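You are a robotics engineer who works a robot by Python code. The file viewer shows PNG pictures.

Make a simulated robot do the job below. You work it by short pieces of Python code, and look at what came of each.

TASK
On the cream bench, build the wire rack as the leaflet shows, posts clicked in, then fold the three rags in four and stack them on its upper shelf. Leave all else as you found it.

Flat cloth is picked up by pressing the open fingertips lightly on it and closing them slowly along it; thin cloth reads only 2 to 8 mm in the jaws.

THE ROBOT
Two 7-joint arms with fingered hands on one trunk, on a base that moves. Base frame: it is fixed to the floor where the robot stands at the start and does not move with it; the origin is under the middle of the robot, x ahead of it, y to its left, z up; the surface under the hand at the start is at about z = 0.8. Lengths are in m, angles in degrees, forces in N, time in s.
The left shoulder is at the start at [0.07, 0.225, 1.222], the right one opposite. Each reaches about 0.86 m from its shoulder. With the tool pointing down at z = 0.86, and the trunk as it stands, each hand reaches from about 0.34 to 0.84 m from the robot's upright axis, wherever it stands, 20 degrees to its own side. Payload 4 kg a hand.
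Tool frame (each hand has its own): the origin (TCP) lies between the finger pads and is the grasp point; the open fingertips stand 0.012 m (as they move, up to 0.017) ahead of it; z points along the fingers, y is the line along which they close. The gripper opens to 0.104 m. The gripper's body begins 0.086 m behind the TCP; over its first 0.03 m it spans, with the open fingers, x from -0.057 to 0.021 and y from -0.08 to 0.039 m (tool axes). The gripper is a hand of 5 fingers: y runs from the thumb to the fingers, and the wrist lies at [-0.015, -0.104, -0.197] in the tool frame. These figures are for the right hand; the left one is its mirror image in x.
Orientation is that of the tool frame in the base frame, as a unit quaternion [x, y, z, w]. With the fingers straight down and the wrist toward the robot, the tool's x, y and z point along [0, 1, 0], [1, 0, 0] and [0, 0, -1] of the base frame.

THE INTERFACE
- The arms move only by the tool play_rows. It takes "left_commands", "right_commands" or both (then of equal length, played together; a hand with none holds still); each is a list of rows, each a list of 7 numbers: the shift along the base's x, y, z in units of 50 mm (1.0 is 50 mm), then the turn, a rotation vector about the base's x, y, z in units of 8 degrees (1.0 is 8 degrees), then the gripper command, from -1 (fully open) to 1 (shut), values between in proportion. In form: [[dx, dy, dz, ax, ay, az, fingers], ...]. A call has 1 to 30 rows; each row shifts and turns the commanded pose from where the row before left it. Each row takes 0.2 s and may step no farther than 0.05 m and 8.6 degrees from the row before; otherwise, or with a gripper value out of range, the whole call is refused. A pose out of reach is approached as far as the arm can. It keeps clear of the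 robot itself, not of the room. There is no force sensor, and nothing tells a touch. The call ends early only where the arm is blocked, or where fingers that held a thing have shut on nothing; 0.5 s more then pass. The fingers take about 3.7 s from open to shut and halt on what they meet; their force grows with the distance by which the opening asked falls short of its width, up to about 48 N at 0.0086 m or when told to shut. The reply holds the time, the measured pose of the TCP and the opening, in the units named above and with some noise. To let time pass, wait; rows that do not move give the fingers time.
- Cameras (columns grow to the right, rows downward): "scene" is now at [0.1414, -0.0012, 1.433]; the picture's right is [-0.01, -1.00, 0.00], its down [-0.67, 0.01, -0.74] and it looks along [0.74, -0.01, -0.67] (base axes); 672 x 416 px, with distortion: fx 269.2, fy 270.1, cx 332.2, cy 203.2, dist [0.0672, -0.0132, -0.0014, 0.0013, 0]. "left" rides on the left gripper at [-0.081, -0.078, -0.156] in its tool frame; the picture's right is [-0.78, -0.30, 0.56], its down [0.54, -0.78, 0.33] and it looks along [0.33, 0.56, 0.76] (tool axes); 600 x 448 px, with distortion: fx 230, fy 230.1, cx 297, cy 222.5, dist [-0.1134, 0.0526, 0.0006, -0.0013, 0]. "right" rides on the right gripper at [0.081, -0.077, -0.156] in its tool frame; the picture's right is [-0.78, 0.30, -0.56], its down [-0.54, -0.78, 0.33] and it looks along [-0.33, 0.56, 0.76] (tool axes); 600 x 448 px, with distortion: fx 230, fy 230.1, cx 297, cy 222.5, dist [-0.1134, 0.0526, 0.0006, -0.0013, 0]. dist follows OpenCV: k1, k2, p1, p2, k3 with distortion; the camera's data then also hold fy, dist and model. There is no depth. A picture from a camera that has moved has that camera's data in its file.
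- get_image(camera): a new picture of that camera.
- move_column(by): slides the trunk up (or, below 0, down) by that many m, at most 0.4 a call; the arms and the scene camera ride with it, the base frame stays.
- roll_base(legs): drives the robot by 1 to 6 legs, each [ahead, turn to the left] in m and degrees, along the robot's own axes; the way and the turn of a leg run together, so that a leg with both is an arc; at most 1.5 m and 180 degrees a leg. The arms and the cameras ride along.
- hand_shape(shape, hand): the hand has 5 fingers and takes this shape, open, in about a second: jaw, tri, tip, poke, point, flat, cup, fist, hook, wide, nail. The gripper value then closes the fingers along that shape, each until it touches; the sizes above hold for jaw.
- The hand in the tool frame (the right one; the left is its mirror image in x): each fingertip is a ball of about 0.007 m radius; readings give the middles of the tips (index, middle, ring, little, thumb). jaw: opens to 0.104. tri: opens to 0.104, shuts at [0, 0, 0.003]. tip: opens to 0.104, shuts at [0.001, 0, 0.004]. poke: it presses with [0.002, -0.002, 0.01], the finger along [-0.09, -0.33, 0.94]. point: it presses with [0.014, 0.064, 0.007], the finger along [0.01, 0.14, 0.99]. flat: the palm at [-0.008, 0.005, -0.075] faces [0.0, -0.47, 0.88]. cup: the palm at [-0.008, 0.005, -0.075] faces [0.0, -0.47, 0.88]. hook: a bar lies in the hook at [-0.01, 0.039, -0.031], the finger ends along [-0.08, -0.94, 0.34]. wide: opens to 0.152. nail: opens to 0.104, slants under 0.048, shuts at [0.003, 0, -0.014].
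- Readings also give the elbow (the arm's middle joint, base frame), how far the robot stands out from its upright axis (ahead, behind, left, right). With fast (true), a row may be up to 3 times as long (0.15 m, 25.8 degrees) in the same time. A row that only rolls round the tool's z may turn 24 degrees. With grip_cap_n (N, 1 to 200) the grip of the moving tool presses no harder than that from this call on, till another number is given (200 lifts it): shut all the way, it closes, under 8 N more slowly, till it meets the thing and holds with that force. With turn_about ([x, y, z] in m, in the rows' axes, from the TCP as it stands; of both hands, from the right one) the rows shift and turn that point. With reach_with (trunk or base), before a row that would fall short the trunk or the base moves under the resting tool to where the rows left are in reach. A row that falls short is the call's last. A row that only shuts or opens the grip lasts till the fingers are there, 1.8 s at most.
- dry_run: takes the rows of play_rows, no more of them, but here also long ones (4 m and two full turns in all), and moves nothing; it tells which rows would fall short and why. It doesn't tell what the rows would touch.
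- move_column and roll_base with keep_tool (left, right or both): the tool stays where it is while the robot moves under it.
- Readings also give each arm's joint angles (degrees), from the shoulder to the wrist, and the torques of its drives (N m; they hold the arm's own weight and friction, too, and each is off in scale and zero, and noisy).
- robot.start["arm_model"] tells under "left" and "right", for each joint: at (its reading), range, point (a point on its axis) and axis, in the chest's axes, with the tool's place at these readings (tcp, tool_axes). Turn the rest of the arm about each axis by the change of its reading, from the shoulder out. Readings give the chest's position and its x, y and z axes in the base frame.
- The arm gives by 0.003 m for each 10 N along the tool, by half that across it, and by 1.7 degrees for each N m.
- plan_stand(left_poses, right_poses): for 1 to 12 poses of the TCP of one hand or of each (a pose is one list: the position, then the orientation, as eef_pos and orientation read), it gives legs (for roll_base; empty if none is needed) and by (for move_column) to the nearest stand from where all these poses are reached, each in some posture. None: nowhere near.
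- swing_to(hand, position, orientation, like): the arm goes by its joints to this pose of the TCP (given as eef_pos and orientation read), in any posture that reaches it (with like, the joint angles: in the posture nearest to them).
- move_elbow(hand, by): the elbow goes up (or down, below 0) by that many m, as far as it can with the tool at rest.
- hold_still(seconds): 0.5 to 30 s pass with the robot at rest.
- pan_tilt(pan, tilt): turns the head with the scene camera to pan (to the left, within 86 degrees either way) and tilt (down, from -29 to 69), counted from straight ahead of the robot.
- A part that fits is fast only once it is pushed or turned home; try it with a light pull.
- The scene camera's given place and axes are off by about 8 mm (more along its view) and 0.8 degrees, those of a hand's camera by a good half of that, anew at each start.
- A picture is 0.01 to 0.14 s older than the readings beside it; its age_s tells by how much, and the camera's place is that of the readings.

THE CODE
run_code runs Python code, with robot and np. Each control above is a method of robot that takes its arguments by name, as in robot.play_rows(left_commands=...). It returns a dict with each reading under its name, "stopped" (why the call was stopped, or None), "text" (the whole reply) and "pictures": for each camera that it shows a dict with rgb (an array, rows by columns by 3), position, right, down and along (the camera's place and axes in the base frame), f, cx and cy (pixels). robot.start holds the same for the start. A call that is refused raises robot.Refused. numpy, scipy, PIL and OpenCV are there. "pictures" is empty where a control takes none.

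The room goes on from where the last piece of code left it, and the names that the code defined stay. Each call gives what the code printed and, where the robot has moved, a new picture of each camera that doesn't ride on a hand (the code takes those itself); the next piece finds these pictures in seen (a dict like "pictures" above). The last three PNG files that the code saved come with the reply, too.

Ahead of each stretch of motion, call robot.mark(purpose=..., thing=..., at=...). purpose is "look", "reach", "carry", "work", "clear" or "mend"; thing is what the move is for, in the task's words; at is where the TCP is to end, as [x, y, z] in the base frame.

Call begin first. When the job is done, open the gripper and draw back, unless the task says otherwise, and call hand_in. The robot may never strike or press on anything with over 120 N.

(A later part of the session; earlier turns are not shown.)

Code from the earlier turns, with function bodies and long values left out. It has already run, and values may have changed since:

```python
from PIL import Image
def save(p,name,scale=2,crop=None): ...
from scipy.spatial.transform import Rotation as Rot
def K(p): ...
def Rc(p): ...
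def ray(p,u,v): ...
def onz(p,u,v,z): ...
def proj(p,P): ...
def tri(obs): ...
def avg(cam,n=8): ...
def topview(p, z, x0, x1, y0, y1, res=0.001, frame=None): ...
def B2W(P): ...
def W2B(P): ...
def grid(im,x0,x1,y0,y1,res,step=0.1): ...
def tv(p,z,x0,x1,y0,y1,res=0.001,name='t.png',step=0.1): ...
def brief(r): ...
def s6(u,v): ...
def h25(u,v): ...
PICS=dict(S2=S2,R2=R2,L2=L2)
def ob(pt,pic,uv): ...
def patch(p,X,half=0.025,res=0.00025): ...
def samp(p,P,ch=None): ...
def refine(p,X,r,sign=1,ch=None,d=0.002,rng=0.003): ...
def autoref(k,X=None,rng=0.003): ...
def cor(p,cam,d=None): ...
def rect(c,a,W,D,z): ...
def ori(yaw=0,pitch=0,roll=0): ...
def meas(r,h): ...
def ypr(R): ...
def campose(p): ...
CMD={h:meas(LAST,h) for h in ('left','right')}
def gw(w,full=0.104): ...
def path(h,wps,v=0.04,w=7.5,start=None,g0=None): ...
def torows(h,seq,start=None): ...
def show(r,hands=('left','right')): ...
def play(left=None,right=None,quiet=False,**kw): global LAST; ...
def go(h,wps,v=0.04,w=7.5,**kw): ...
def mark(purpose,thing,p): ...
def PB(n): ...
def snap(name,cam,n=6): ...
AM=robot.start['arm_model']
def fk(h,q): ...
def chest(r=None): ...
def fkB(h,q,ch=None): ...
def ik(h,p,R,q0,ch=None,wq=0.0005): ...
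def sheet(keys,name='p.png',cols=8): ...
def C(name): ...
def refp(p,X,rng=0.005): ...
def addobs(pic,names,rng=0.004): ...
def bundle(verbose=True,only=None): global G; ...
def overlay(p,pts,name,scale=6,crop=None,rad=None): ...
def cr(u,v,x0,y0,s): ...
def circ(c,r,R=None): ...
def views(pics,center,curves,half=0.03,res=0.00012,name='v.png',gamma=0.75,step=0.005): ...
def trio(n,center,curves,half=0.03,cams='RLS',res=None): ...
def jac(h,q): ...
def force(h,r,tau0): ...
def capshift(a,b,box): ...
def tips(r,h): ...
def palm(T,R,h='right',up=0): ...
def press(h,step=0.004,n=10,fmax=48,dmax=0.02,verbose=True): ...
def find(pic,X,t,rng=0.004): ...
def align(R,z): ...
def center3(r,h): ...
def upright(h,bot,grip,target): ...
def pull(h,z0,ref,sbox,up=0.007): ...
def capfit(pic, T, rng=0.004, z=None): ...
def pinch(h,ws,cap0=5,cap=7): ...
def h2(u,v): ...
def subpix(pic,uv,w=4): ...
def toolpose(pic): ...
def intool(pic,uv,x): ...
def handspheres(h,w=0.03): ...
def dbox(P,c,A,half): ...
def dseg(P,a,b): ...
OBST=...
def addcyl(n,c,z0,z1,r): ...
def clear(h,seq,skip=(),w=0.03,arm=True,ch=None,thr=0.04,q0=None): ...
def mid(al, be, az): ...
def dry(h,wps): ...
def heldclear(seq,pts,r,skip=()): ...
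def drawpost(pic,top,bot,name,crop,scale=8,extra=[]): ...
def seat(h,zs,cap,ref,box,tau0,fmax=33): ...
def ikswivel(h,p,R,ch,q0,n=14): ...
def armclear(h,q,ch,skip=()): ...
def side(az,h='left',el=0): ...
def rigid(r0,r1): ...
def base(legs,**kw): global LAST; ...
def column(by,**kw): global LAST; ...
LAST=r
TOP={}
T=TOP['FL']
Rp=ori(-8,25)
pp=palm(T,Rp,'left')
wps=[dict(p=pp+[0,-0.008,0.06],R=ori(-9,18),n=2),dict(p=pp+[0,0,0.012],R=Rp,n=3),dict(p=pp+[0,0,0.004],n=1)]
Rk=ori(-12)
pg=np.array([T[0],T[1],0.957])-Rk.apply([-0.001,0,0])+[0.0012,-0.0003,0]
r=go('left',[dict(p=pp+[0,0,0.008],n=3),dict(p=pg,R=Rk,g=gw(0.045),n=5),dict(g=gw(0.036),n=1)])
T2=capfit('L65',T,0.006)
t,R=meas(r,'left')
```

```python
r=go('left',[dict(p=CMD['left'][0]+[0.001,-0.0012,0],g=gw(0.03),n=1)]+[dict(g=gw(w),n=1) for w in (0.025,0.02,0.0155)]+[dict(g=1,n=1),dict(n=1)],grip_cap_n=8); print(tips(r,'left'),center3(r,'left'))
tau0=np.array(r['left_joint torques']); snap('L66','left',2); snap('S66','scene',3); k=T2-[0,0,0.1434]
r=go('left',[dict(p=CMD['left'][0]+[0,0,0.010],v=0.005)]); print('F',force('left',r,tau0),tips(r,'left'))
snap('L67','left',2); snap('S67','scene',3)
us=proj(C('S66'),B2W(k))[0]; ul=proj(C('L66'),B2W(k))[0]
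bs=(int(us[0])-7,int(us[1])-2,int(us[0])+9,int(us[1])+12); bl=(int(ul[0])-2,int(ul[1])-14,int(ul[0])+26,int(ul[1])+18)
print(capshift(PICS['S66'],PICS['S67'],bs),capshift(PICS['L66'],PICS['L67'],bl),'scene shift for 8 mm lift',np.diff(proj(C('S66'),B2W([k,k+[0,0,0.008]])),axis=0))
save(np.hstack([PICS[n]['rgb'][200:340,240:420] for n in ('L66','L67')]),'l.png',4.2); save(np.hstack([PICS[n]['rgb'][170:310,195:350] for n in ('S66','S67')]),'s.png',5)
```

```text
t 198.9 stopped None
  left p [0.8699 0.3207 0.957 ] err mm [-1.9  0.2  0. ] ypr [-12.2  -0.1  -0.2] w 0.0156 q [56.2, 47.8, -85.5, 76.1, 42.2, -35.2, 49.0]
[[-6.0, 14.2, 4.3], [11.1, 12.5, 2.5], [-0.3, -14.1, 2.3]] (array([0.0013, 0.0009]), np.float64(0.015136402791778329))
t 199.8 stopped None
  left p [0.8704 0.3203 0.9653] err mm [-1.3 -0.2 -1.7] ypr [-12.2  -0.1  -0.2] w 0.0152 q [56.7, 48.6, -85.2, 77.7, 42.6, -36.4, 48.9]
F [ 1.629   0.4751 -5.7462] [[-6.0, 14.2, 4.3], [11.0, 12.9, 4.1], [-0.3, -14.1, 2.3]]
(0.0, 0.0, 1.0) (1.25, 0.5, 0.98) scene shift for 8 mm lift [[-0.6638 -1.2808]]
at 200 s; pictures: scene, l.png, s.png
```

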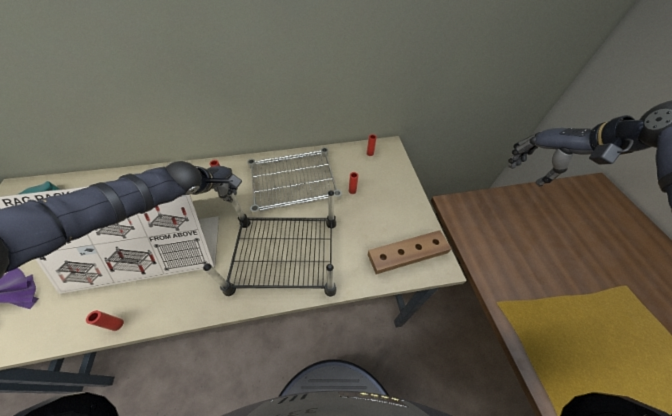

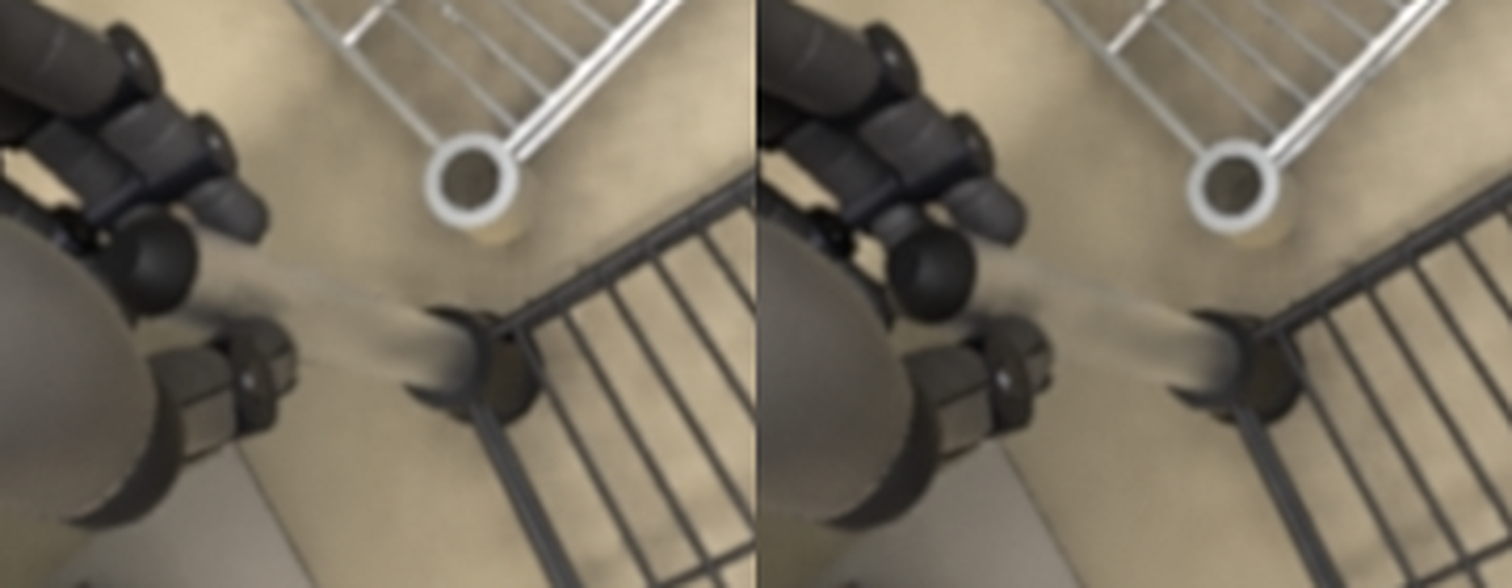

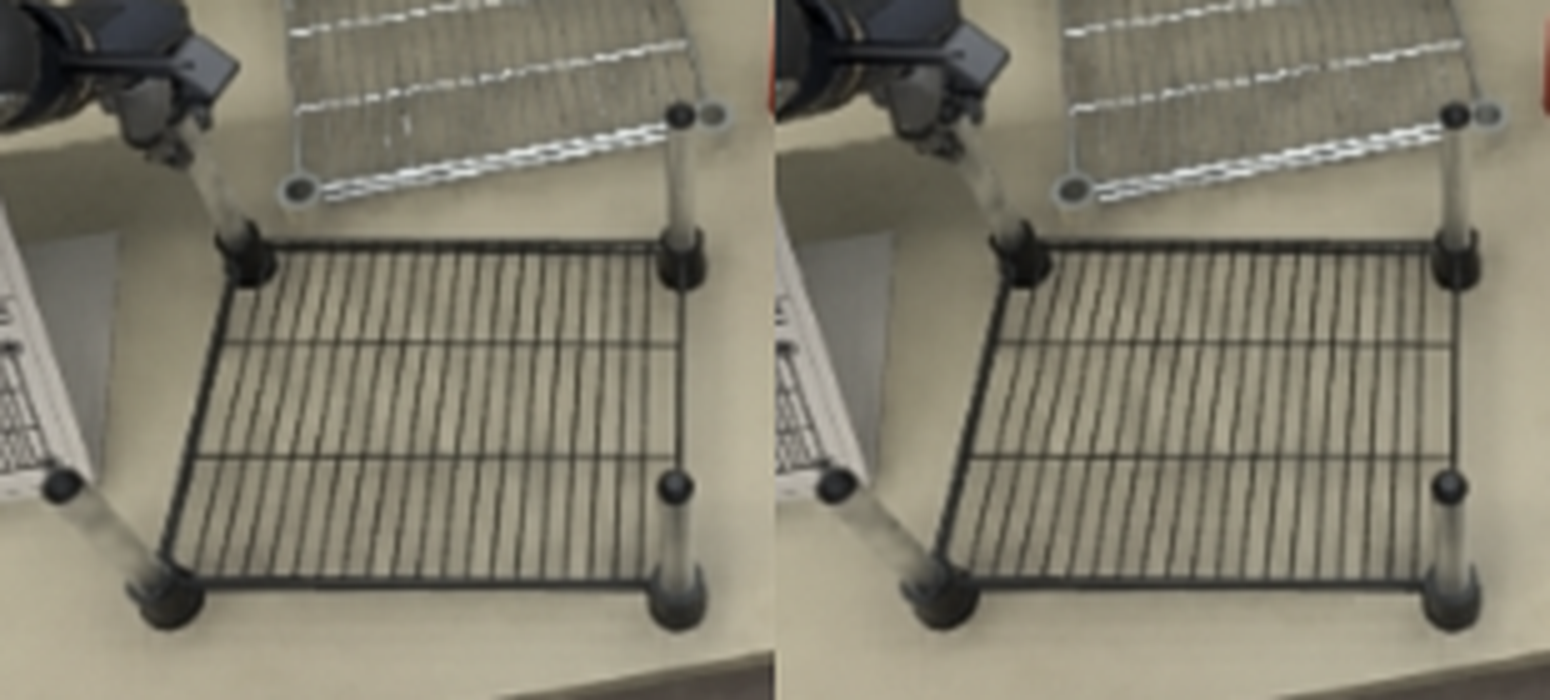

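```python
s=PB('s4'); Rs=ori(0); mark('reach','sleeve',[s[0],s[1],0.877])
p0=CMD['left'][0]
wps=[dict(g=gw(0.048),n=1),dict(p=p0+[0,0,0.06],n=2),dict(p=[0.85,0.16,1.06],R=ori(-8)),dict(p=[0.70,0.06,1.04],R=ori(-4)),dict(p=[s[0]+0.02,s[1],0.95],R=Rs),dict(p=[s[0],s[1],0.925],n=2),dict(n=1)]
clear('left',path('left',wps),w=0.048)
r=go('left',wps,v=0.045,grip_cap_n=4)
snap('L68','left'); S_=find('L68',s,'s'); print(S_,s)
t,R=meas(LAST,'left'); overlay(C('L68'),list(circ(S_,0.014))+list(circ(S_-[0,0,0.091],0.014))+list(circ(S_,0.0095)),'o.png',8,(240,200,400,320))
```

```text
clearance (m,row,sphere of 84): {'leaflet': (0.0384, 4, 53), 'postFL': (0.0149, 0, 0), 's4': (0.026, 19, 68)} q end [  81.   91. -147.   88.  -75.  -13.  172.]
t 205.3 stopped None
  left p [0.5358 0.0572 0.9255] err mm [-0.5  1.   0.5] ypr [0.3 0.2 0.1] w 0.0479 q [81.9, 91.4, -147.8, 88.2, -75.5, -13.1, 173.1]
[0.5407 0.0538 0.8909] [0.5363 0.0562 0.8909]
at 206 s; pictures: scene, o.png
```

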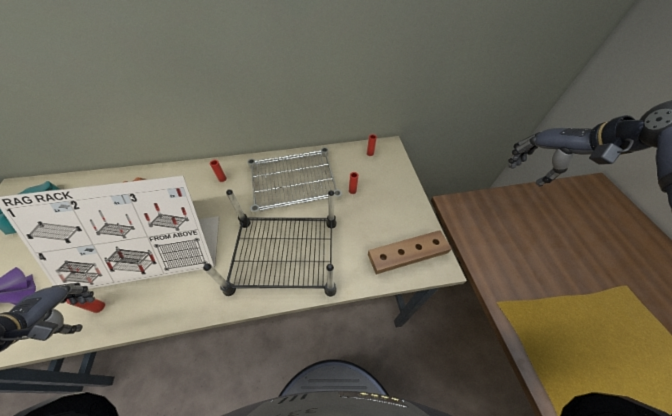

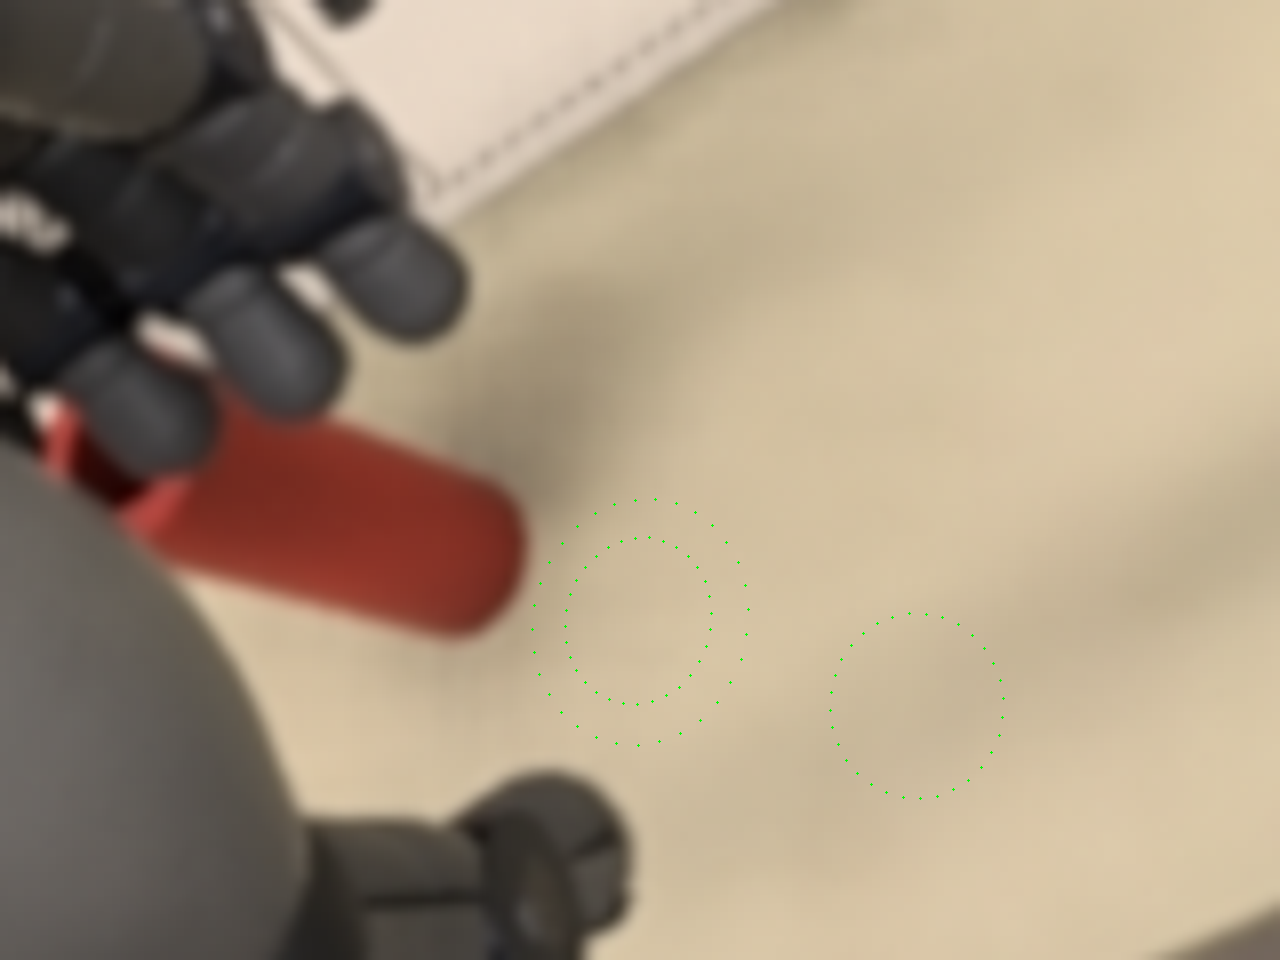

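```python
snap('S68','scene'); print(LAST['text'])
ims=[grid(topview(C(n),0.8,0.3,0.7,-0.03,0.25,0.0006),0.3,0.7,-0.03,0.25,0.0006,0.05) for n in ('S48','S67','S68','L68')]
Image.fromarray(np.vstack([np.hstack(ims[:2]),np.hstack(ims[2:])])).save('t.png'); save(C('L68'),'l.png',2)
```

```text
time: 205.3
left_eef_pos: [0.6243, -0.297, 0.9255]
left_orientation: [0.449, 0.893, 0.002, 0.0]
left_gripper_width: 0.0479
left_shape: jaw
left_fingertips: [[-0.0064, 0.0313, 0.004], [0.0109, 0.0309, 0.0035], [0.0269, 0.0304, -0.0002], [0.0418, 0.0325, -0.0118], [0.0003, -0.0324, 0.0035]]
left_joint angles: [81.9, 91.4, -147.8, 88.2, -75.5, -13.1, 173.1]
left_joint torques: [1.7, 2.69, 7.0, -1.0, 0.12, -0.79, -0.23]
left_elbow: [0.434, -0.434, 1.405]
right_eef_pos: [1.328, -1.1146, 1.1208]
right_orientation: [0.28, 0.96, -0.002, 0.0]
right_gripper_width: 0.049
right_shape: jaw
right_fingertips: [[0.0069, 0.0318, 0.0039], [-0.0108, 0.0327, 0.0035], [-0.028, 0.0316, 0.0001], [-0.0417, 0.0347, -0.0119], [-0.0004, -0.0335, 0.0025]]
right_joint angles: [27.7, 54.3, -10.3, 79.7, 74.4, -72.4, -34.0]
right_joint torques: [17.12, 9.7, 7.67, 5.56, 0.29, 1.07, 0.04]
right_elbow: [1.001, -1.32, 1.258]
left joints allow a turn about the tool's z of: [0.0, 0.0]
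trunk travel left (down, up): [-0.917, 0.023]
robot x, y, heading: [0.6174, -0.9593, 26.7]
stands out: [0.64, 0.27, 0.66, 0.57]
chest position: [0.6206, -0.9619, 1.4217]
chest axes: [[0.8934, 0.4493, 0.0001], [-0.4493, 0.8934, -0.0001], [-0.0001, 0.0, 1.0]]
head pan, tilt: [0.0, 54.9]
at 206 s; pictures: t.png, l.png
```

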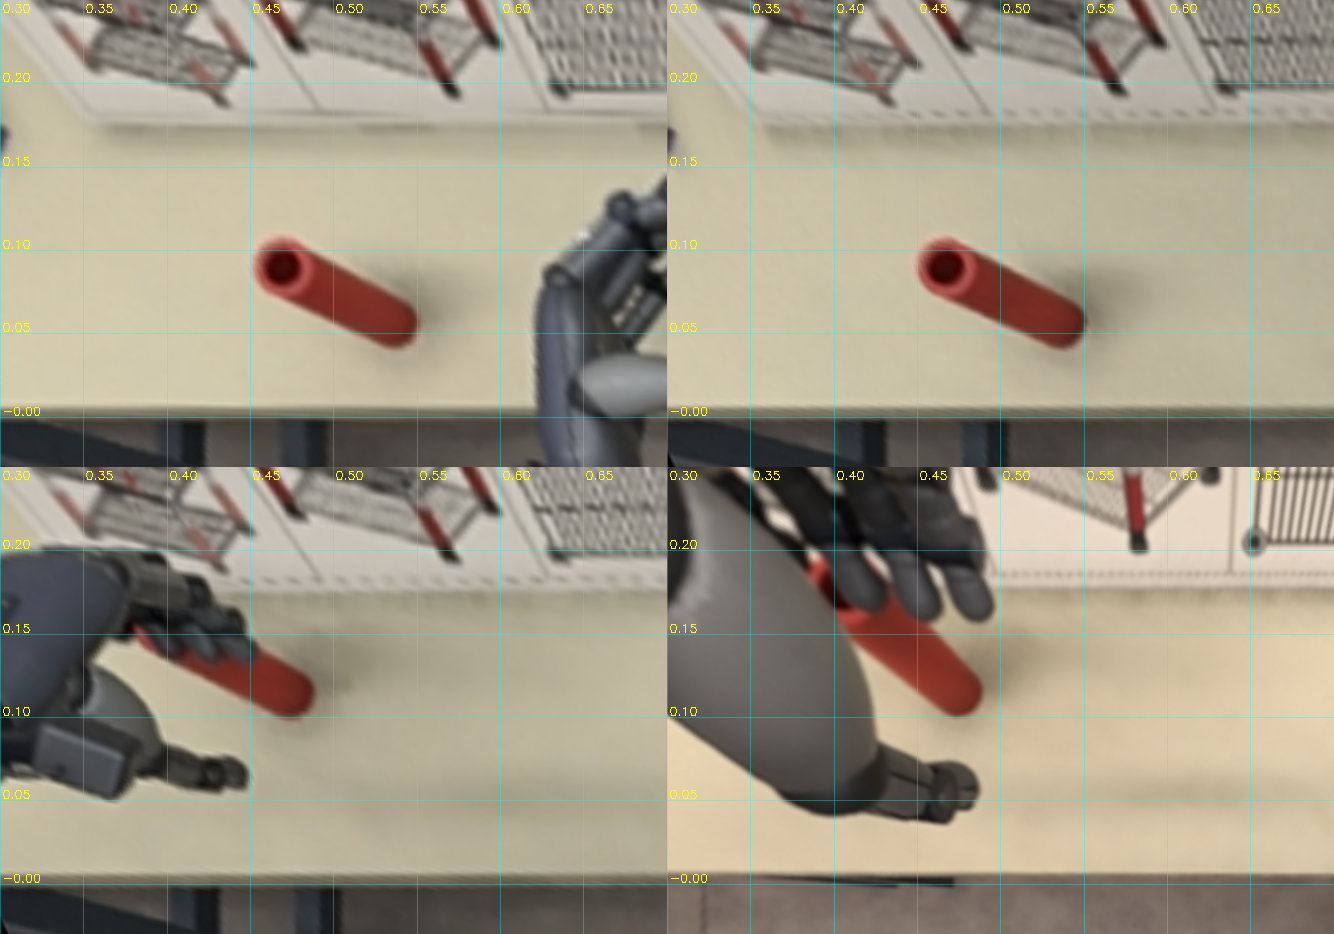

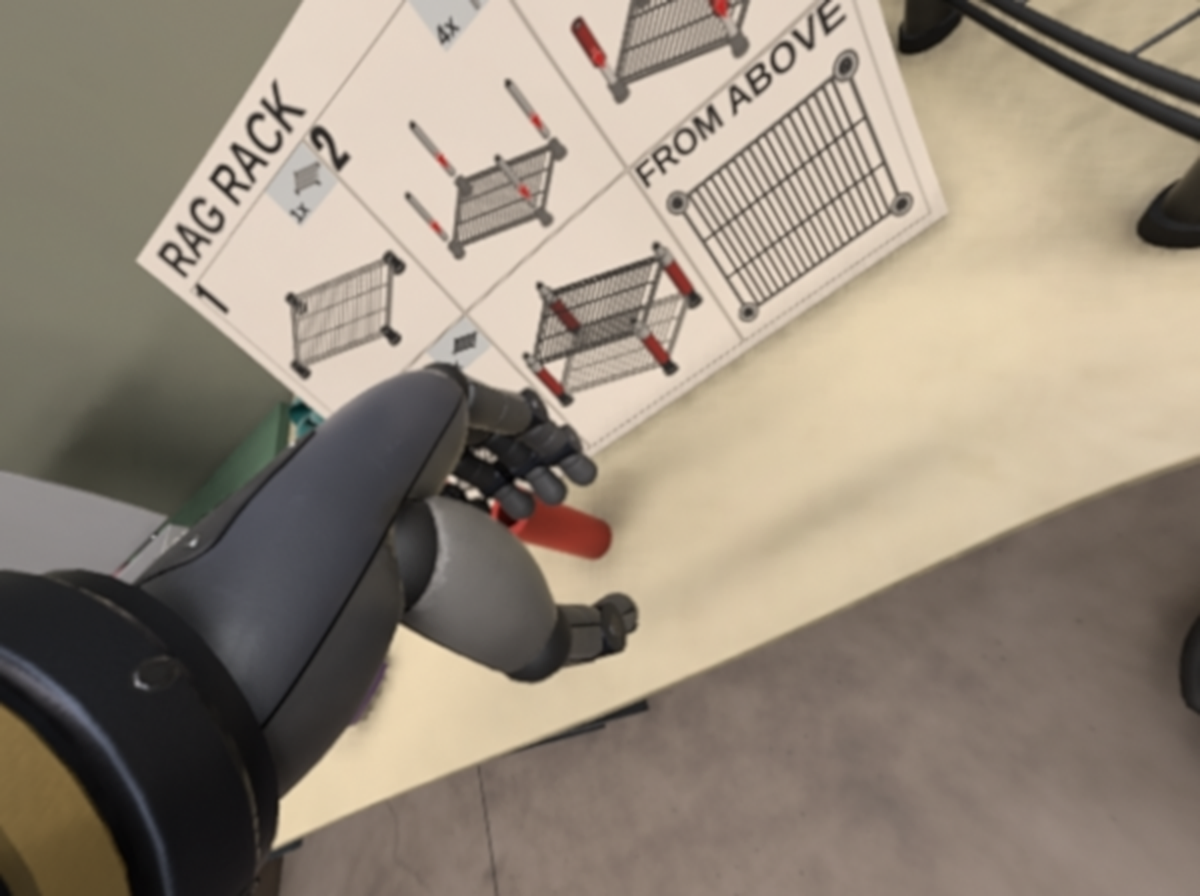

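```python
def elbow(h,by):
    global LAST
    r=robot.move_elbow(hand=h,by=by); LAST=r; CMD[h]=meas(r,h); show(r,(h,)); print('elbow',W2B(r[h+'_elbow'])); return r
mark('mend','sleeve',CMD['left'][0])
r=elbow('left',-0.2)
snap('L69','left'); snap('S69','scene')
ims=[grid(topview(C(n),0.8,0.3,0.7,-0.03,0.25,0.0006),0.3,0.7,-0.03,0.25,0.0006,0.05) for n in ('S69','L69')]
Image.fromarray(np.hstack(ims)).save('t.png')
```

```text
t 205.9 stopped None
  left p [0.5359 0.0573 0.9255] err mm [0. 0. 0.] ypr [0.3 0.2 0.1] w 0.0479 q [81.9, 91.4, -147.7, 88.2, -75.4, -13.1, 173.0]
elbow [ 0.5336 -0.1773  1.405 ]
at 206 s; pictures: scene, t.png
```

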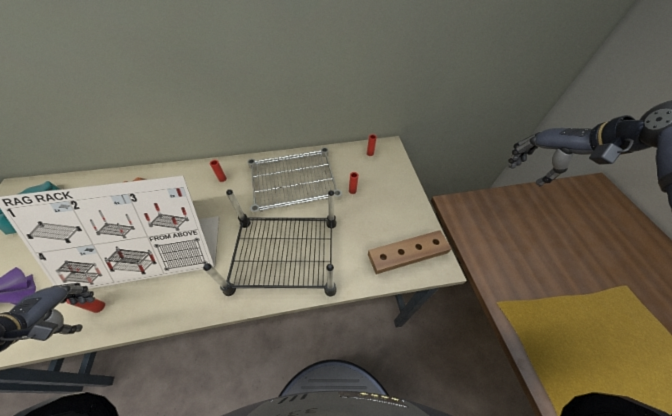

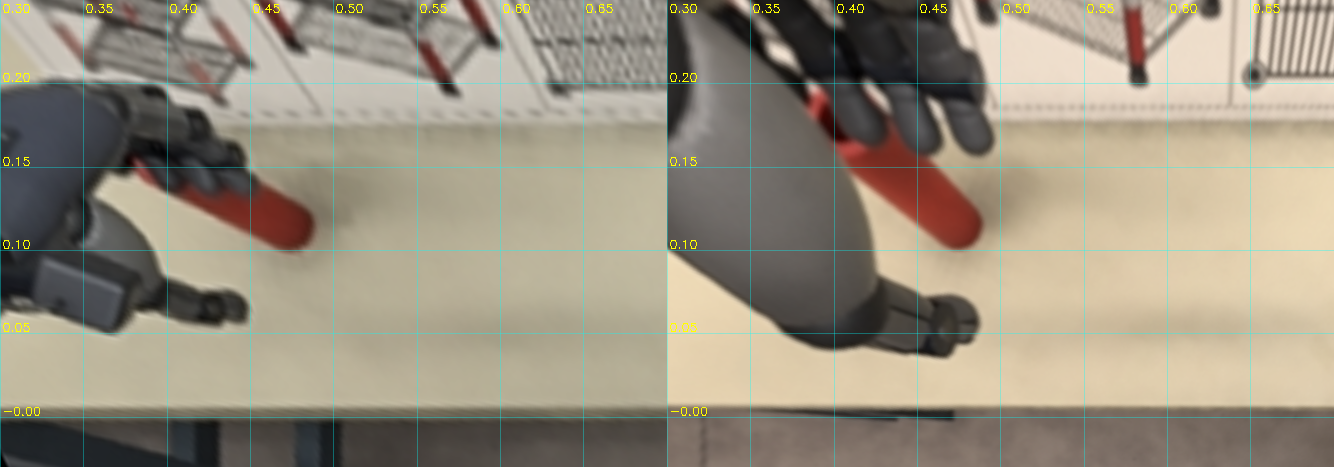

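```python
print(LAST['text'][-600:])
def simq(h,seq,q0=None,ch=None,show_=True):
    q=np.array(LAST[h+'_joint angles'] if q0 is None else q0,float); Q=[q]; E=[]
    for p,R,g in seq:
        q,e,ea=ik(h,p,R,q,ch); Q.append(q); E.append(e+np.radians(ea)*0.1)
    Q=np.array(Q); lo,hi=np.array(AM[h]['range']).T; mg=np.minimum(Q[1:]-lo,hi-Q[1:])
    if show_: print('q end',Q[-1].round(0),'max step',np.abs(np.diff(Q,axis=0)).max().round(0),'min margin',mg.min().round(0),'joint',mg.min(0).argmin()+1,'err',round(max(E),4),'elbow',fkB(h,Q[-1],ch)[2][3].round(2))
    return Q
s=np.array([0.475,0.115,0.8909])
for y in (20,0,-20,-40,-60):
    print(y); wps=[dict(p=[s[0],s[1],0.93],R=ori(y))]; simq('left',path('left',wps,v=0.02,w=4)); dry('left',wps+[dict(p=[s[0],s[1],0.877])])
for q in ikswivel('left',np.array([s[0],s[1],0.93]),ori(0),None,[20,40,-20,80,0,-50,20],10): print(q.round(0),fkB('left',q)[2][3].round(2))
```

```text
ngertips: [[0.0069, 0.0318, 0.0039], [-0.0108, 0.0327, 0.0035], [-0.028, 0.0316, 0.0001], [-0.0417, 0.0347, -0.0119], [-0.0004, -0.0335, 0.0025]]
right_joint angles: [27.7, 54.3, -10.3, 79.7, 74.4, -72.4, -34.0]
right_joint torques: [17.03, 9.74, 7.68, 5.56, 0.3, 1.02, -0.01]
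right_elbow: [1.001, -1.32, 1.258]
trunk travel left (down, up): [-0.917, 0.023]
robot x, y, heading: [0.6174, -0.9593, 26.7]
stands out: [0.64, 0.27, 0.66, 0.57]
chest position: [0.6209, -0.9618, 1.4217]
chest axes: [[0.8934, 0.4493, -0.0001], [-0.4493, 0.8934, -0.0001], [0.0001, 0.0001, 1.0]]
head pan, tilt: [0.0, 54.9]
20
q end [  82.   83. -147.   77.  -37.  -10.  158.] max step 8.0 min margin 0.0 joint 3 err 0.0 elbow [ 0.55 -0.13  1.4 ]
every row is in reach
0
q end [-31.  70.  -0.  68. -67.  20. 140.] max step 152.0 min margin 0.0 joint 7 err 0.0031 elbow [ 0.55 -0.22  1.31]
left hand would fall short: row 1, 2 (row 1: joint 3, 7 at its end (1 is at the shoulder); short by 0.085 m and 1.0 degrees; another posture of the arm reaches the last pose; with reach_with the robot looks for a place from which the rows are in reach)
-20
q end [-19.  64.   3.  56. -62.  42. 108.] max step 157.0 min margin 0.0 joint 7 err 0.0055 elbow [ 0.56 -0.21  1.28]
left hand would fall short: row 1, 2 (row 1: joint 3, 7 at its end (1 is at the shoulder); short by 0.085 m and 21.0 degrees; another posture of the arm reaches the last pose; with reach_with the robot looks for a place from which the rows are in reach)
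-40
q end [  78.   83. -147.   75. -104.  -19.  172.] max step 101.0 min margin 0.0 joint 3 err 0.0502 elbow [ 0.55 -0.13  1.4 ]
left hand would fall short: row 1, 2 (row 1: joint 3, 7 at its end (1 is at the shoulder); short by 0.085 m and 40.0 degrees; the last pose is in reach with the trunk moved by -0.1 m; with reach_with the robot looks for a place from which the rows are in reach)
-60
q end [  71.   80. -147.   66. -122.  -35.  172.] max step 19.0 min margin 0.0 joint 3 err 0.062 elbow [ 0.55 -0.12  1.38]
left hand would fall short: row 1, 2 (row 1: joint 3, 7 at its end (1 is at the shoulder); short by 0.085 m and 61.0 degrees; the last pose is in reach with the trunk moved by -0.2 m; with reach_with the robot looks for a place from which the rows are in reach)
[-14.  39.  37.  68.  64. -54. -42.] [ 0.64 -0.24  1.18]
[ -6.  32.  48.  68.  52. -63. -48.] [ 0.67 -0.22  1.15]
[-23.  50.  24.  68.  78. -41. -36.] [ 0.59 -0.25  1.22]
[  4.  26.  59.  68.  40. -70. -57.] [ 0.71 -0.18  1.13]
[  7.  84. -63.  68.  16.  11.  80.] [ 0.54 -0.16  1.37]
[-17.  42.  33.  68.  68. -50. -40.] [ 0.62 -0.25  1.19]
[ 14.  84. -71.  68.  20.  12.  76.] [ 0.54 -0.16  1.37]
[ 34.  85. -94.  68.  31.  13.  68.] [ 0.54 -0.15  1.38]
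[  6.  84. -62.  68.  15.  11.  81.] [ 0.54 -0.16  1.37]
[ 19.  85. -77.  68.  24.  12.  74.] [ 0.54 -0.16  1.38]
at 206 s; pictures: scene
```

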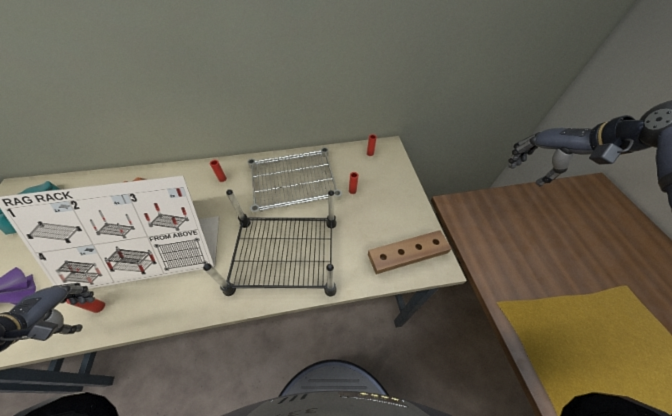

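```python
mark('reach','sleeve',[s[0],s[1],0.877]); Rs=ori(25)
wps=[dict(p=[0.53,0.06,0.935],R=ori(15),n=2),dict(p=[s[0],s[1],0.93],R=Rs,n=4)]
clear('left',path('left',wps),w=0.048,skip=('s4',))
r=go('left',wps)
r=elbow('left',-0.18)
snap('L70','left'); S_=find('L70',s,'s',0.006); print(S_,s)
overlay(C('L70'),list(circ(S_,0.014))+list(circ(S_-[0,0,0.091],0.014))+list(circ(S_,0.0095)),'o.png',8,(240,200,400,320))
```

```text
clearance (m,row,sphere of 84): {} q end [  75.   84. -138.   78.  -13.  -13.  137.]
t 207.6 stopped None
  left p [0.4737 0.1148 0.9292] err mm [-1.3 -0.2 -0.8] ypr [24.4 -0.4 -0.3] w 0.0479 q [61.1, 85.2, -122.2, 77.3, -9.9, -10.8, 131.7]
t 210.4 stopped None
  left p [0.474  0.1141 0.93  ] err mm [0. 0. 0.] ypr [24.4 -0.2 -0.4] w 0.0479 q [-32.4, 77.4, -11.0, 77.5, 37.4, -15.1, 65.5]
elbow [ 0.5382 -0.2031  1.348 ]
[0.4747 0.1149 0.8909] [0.475  0.115  0.8909]
at 210 s; pictures: scene, o.png
```

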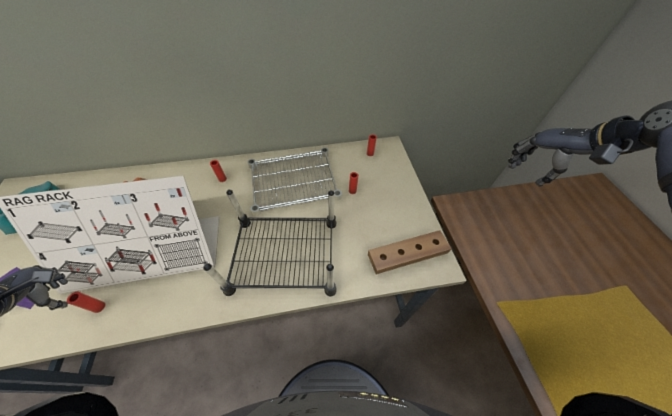

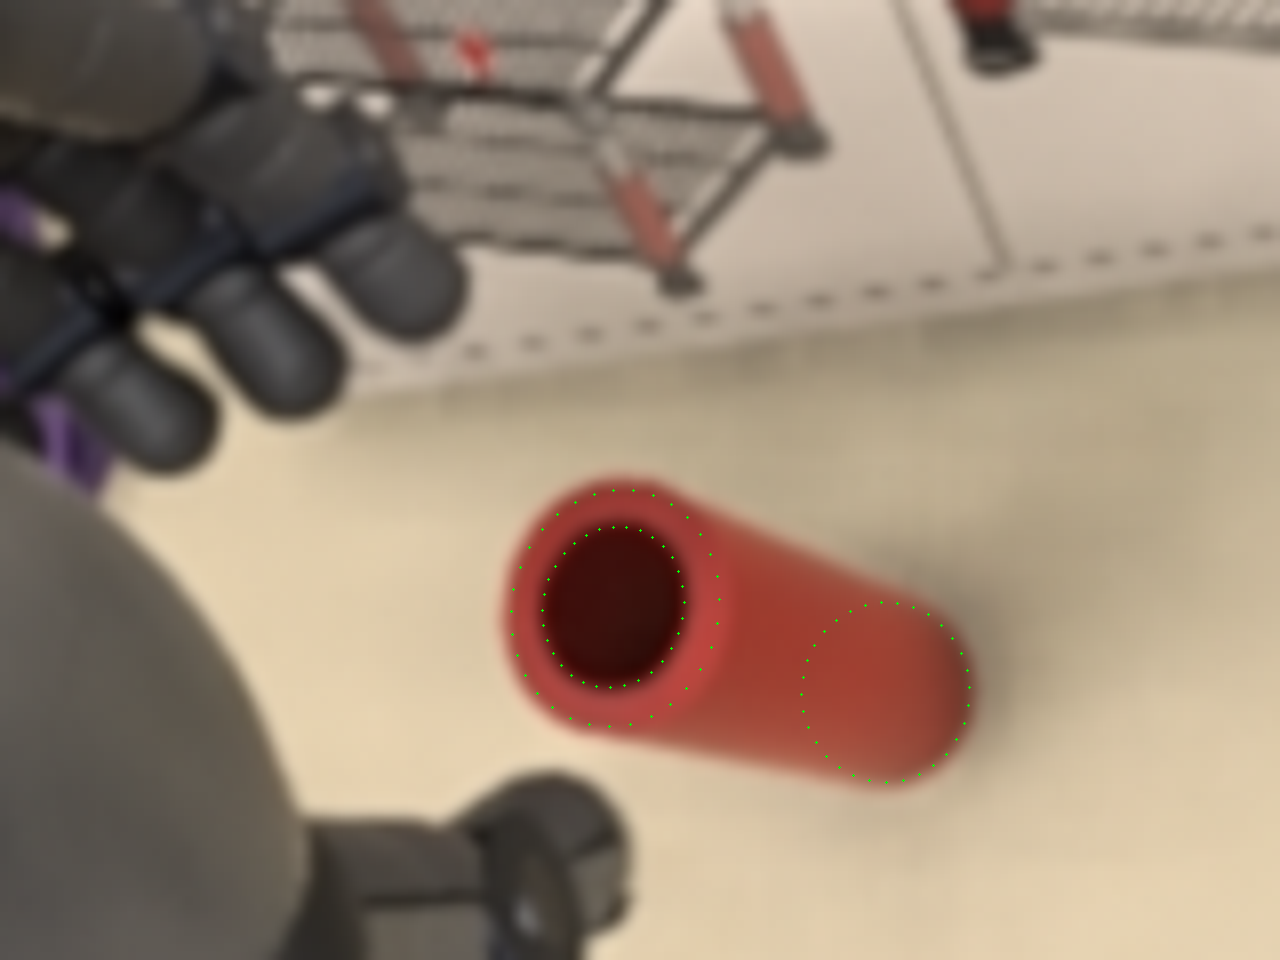

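```python
T=TOP['NL']; pg=np.array([S_[0],S_[1],0.877])-Rs.apply([0.0005,0,0])
wps=[dict(p=pg,R=Rs),dict(p=pg+[0.01,-0.02,0.08]),dict(p=[0.65,0.07,1.07],R=ori(0)),dict(p=[T[0],T[1],1.085],R=ori(-20)),dict(p=[T[0],T[1],0.926])]
Q=simq('left',path('left',wps)); print(Q[::3].round(0)); r=dry('left',wps)
Q=simq('left',path('left',wps),q0=ik('left',*CMD['left'],np.array([-20,45,25,77,60,-40,-10.]))[0]); print(Q[::3].round(0))
```

```text
q end [-66. 131.  -0. 117. -26. -21. 145.] max step 54.0 min margin 0.0 joint 1 err 0.0885 elbow [0.65 0.01 1.49]
[[-32.  77. -11.  78.  37. -15.  66.]
 [-27.  71. -13.  75.  35. -17.  62.]
 [-63.  71.  26.  94.  37. -24.  58.]
 [-66.  61.  40. 113.  44. -36.  36.]
 [-64.  61.  41. 127.  45. -45.  32.]
 [-52.  81.  22. 134.  34. -45.  51.]
 [-66. 134.   0. 125. -21. -39. 142.]]
every row is in reach
q end [-22.  35.  -4. 113.  27. -49.   7.] max step 8.0 min margin 9.0 joint 4 err 0.0 elbow [ 0.66 -0.28  1.16]
[[-21.  42.  29.  77.  44. -44.   5.]
 [-20.  39.  28.  75.  42. -41.   4.]
 [-31.  39.  36.  94.  43. -51.   9.]
 [-38.  39.  39. 113.  46. -58.   8.]
 [-39.  42.  35. 127.  47. -64.  10.]
 [-26.  46.  16. 134.  41. -69.  15.]
 [-22.  40.   2. 125.  31. -60.  12.]]
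at 210 s; pictures: scene
```

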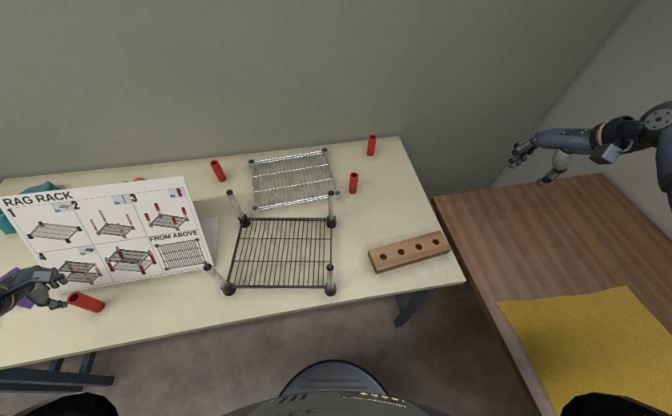

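```python
r=elbow('left',-0.17)
mark('reach','sleeve',pg)
t,R=meas(LAST,'left')
r=go('left',[dict(p=pg+[0,0,0.035],R=Rs,n=1),dict(p=pg,n=3)]); t,R=meas(r,'left'); e=pg-t
r=go('left',[dict(p=CMD['left'][0]+[e[0]*0.8,e[1]*0.8,0],g=gw(0.043),n=1)]+[dict(g=gw(w),n=1) for w in (0.039,0.035,0.031,0.027)]+[dict(g=1,n=1),dict(n=1)],grip_cap_n=4); print(tips(r,'left'),center3(r,'left'))
c=snap('L71','left',3); t,R=meas(LAST,'left'); overlay(c,list(circ(S_,0.015))+list(circ(S_-[0,0,0.091],0.015))+list(circ(S_,0.0095)),'o.png',8,(240,200,400,320))
```

```text
t 212.2 stopped None
  left p [0.4742 0.1143 0.9294] err mm [0. 0. 0.] ypr [24.4 -0.2 -0.4] w 0.0479 q [-18.4, 38.0, 33.0, 77.4, 42.0, -47.0, 0.3]
elbow [ 0.64   -0.2604  1.176 ]
t 213.4 stopped None
  left p [0.4749 0.1159 0.877 ] err mm [-0.3  0.8  0. ] ypr [25.3 -0.1 -0. ] w 0.0479 q [-13.7, 35.9, 28.6, 67.7, 40.9, -39.3, -2.8]
t 216.3 stopped None
  left p [0.4756 0.1147 0.8772] err mm [0.2 0.3 0.2] ypr [25.3 -0.   0.1] w 0.0266 q [-14.0, 35.8, 28.8, 68.1, 40.7, -39.3, -2.6]
[[-5.6, 19.1, 3.5], [11.1, 20.8, 3.9], [0.7, -19.7, 3.2]] (array([0.0047, 0.0009]), np.float64(0.020944083306324204))
at 216 s; pictures: scene, o.png
```

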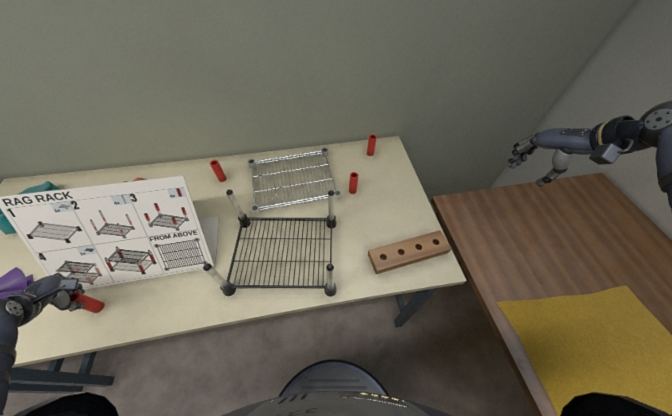

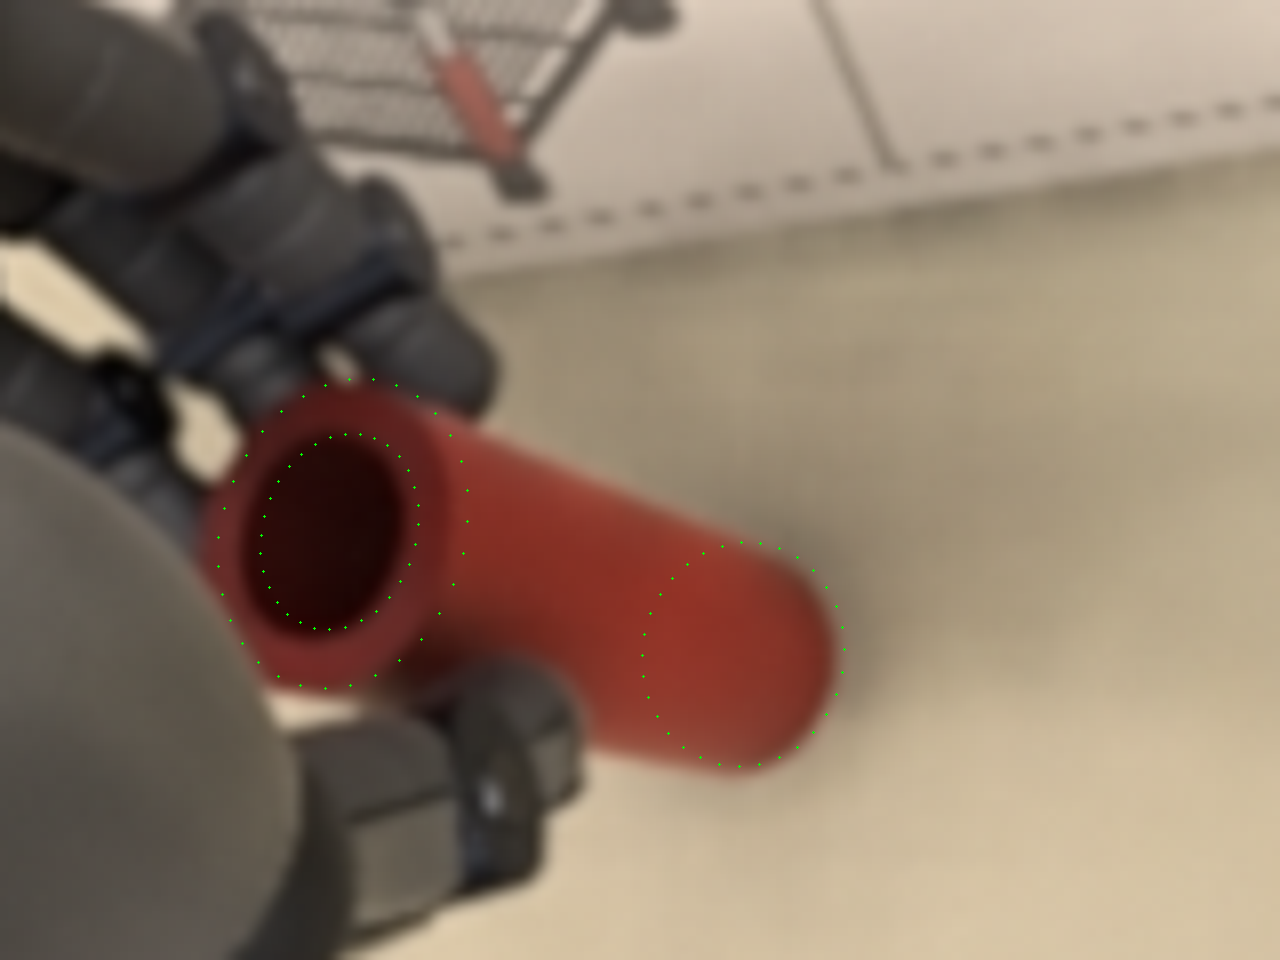

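```python
T=TOP['NL']; Rk=ori(-15); mark('carry','sleeve',[T[0],T[1],0.926]); SLB=np.array([0.002,-0.001,0.077])
pk=T+[0,0,0.012]-Rk.apply(SLB)
wps=[dict(p=pg+[0.003,-0.005,0.03],n=2),dict(p=pg+[0.03,-0.03,0.10],R=ori(18)),dict(p=[0.68,0.08,1.08],R=ori(-2)),dict(p=pk+[-0.02,0,0.012],R=Rk),dict(p=pk,n=2),dict(n=1)]
r=go('left',wps,v=0.045); print(tips(r,'left'))
def sleevefit(pic,h,guess_top):
    return find(pic,guess_top,'s',0.005)
def sleeveview(n,h,T):
    t,R=meas(LAST,h); P=h[0].upper()+str(n); snap(P,h,3); sg=1 if h=='left' else -1
    top=find(P,t+R.apply([0.002*sg,-0.001,-0.014]),'s',0.005); b=t+R.apply(SLB*[sg,1,1]); print('top',top,'bottom guess',b,'post',T)
    snap('S'+str(n),'scene',3)
    views([P,'S'+str(n)],T,[(circ(T,0.0045),(0,255,0)),(circ(T-[0,0,0.007],0.009),(0,255,0)),(circ(b,0.015),(255,0,255)),(circ(top,0.0095),(255,255,0))],half=0.04,res=0.00014,gamma=0.6); return top,b
top,b=sleeveview(72,'left',T)
```

```text
t 219.8 stopped None
  left p [0.8328 0.0956 1.0764] err mm [0.6 0.3 0.4] ypr [-14.5   0.2   0.1] w 0.0258 q [-18.0, 40.5, 7.1, 135.1, 31.6, -75.3, 19.1]
[[-5.6, 19.1, 3.5], [11.5, 21.7, 2.5], [-0.4, -19.2, 3.4]]
top [0.8306 0.0972 1.0904] bottom guess [0.8305 0.0954 0.9994] post [0.83   0.0948 0.987 ]
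at 220 s; pictures: scene, v.png
```

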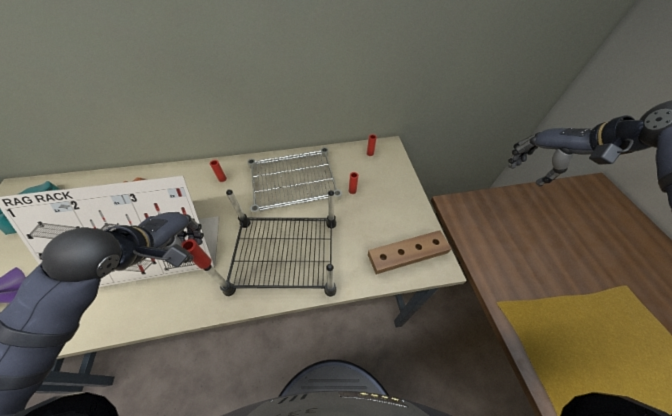

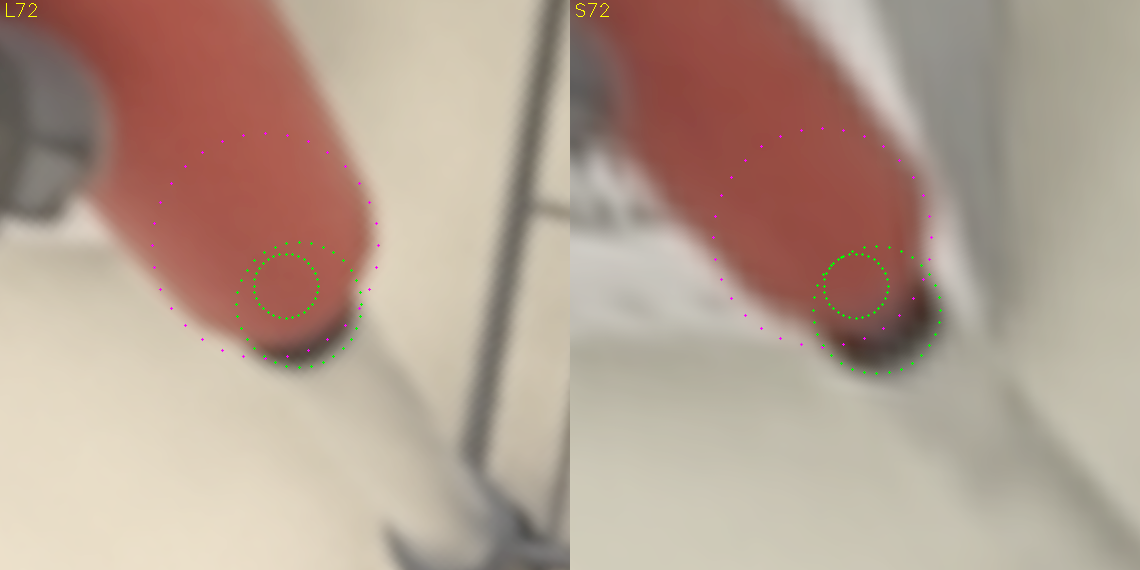

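```python
def slide(h,corr,ref,zend=0.925):
    box=(268,246,298,282) if h=='left' else (298,246,328,282)
    p0=CMD[h][0]+[corr[0],corr[1],0]
    r=go(h,[dict(p=p0-[0,0,0.006],n=1),dict(p=p0-[0,0,0.034],v=0.007)],quiet=True); c=avg(h,2); s=capshift(ref,c,box); print(meas(r,h)[0],s,tips(r,h))
    if max(abs(s[0]),abs(s[1]))>4 or r['stopped']: return False
    r=go(h,[dict(p=[p0[0],p0[1],0.945],v=0.022),dict(p=[p0[0],p0[1],zend],v=0.01)],quiet=True); c=avg(h,2); s=capshift(ref,c,box); print(meas(r,h)[0],s,tips(r,h),r['stopped'])
    save(c,h[0]+'.png',5,(200,180,400,340)); return not r['stopped']
ok=slide('left',(0.0003,-0.0028),PICS['L72'])
```

```text
[0.8328 0.0928 1.0423] (0.25, 0.25, 0.94) [[-5.6, 19.1, 3.5], [11.5, 21.7, 2.5], [-0.4, -19.2, 3.4]]
[0.8324 0.0927 0.9248] (10.0, 10.0, 0.32) [[-5.6, 19.1, 3.5], [11.5, 21.7, 2.5], [-0.4, -19.2, 3.4]] None
at 223 s; pictures: scene, l.png
```

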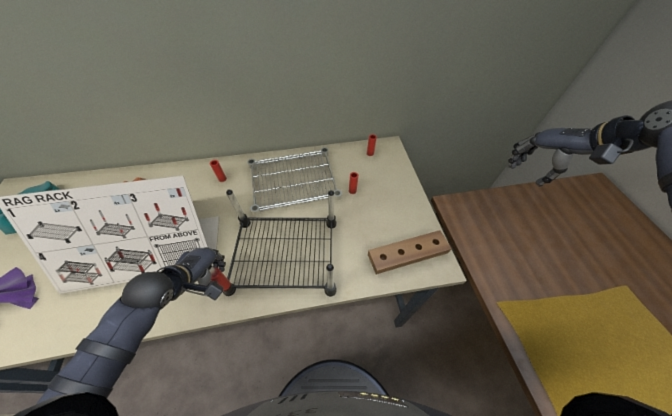

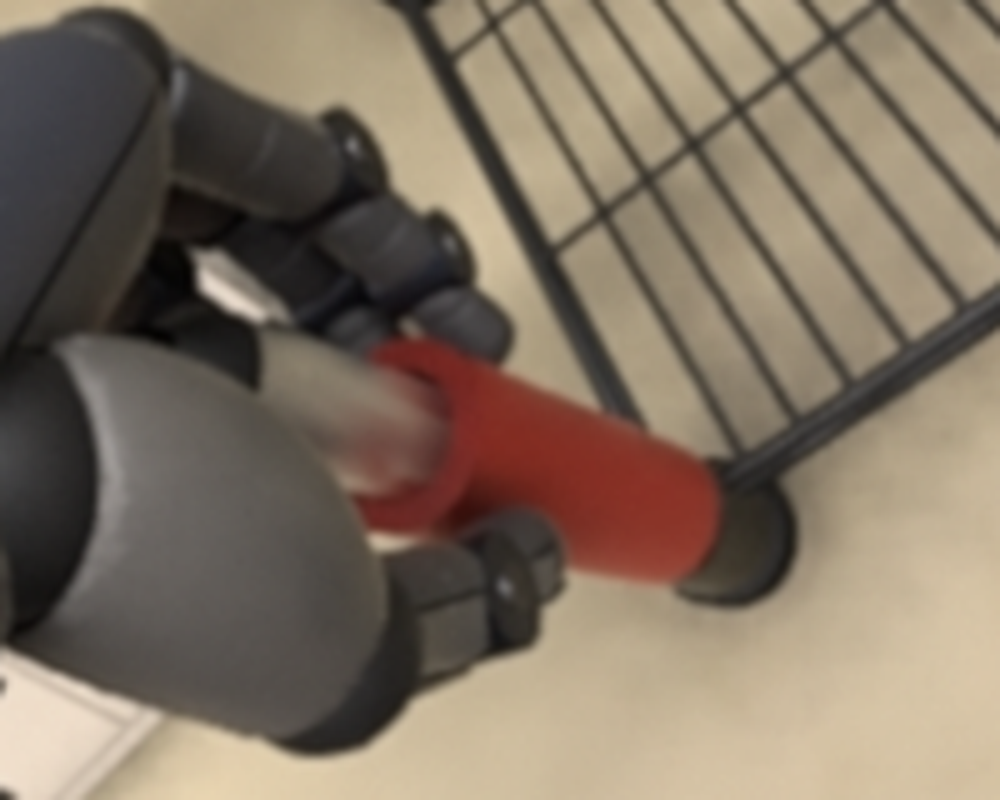

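```python
p=snap('S73','scene',6); save(p,'s.png',2.2)
pl=snap('L73','left',4); save(pl,'l.png',2)
```

```text
at 223 s; pictures: s.png, l.png
```

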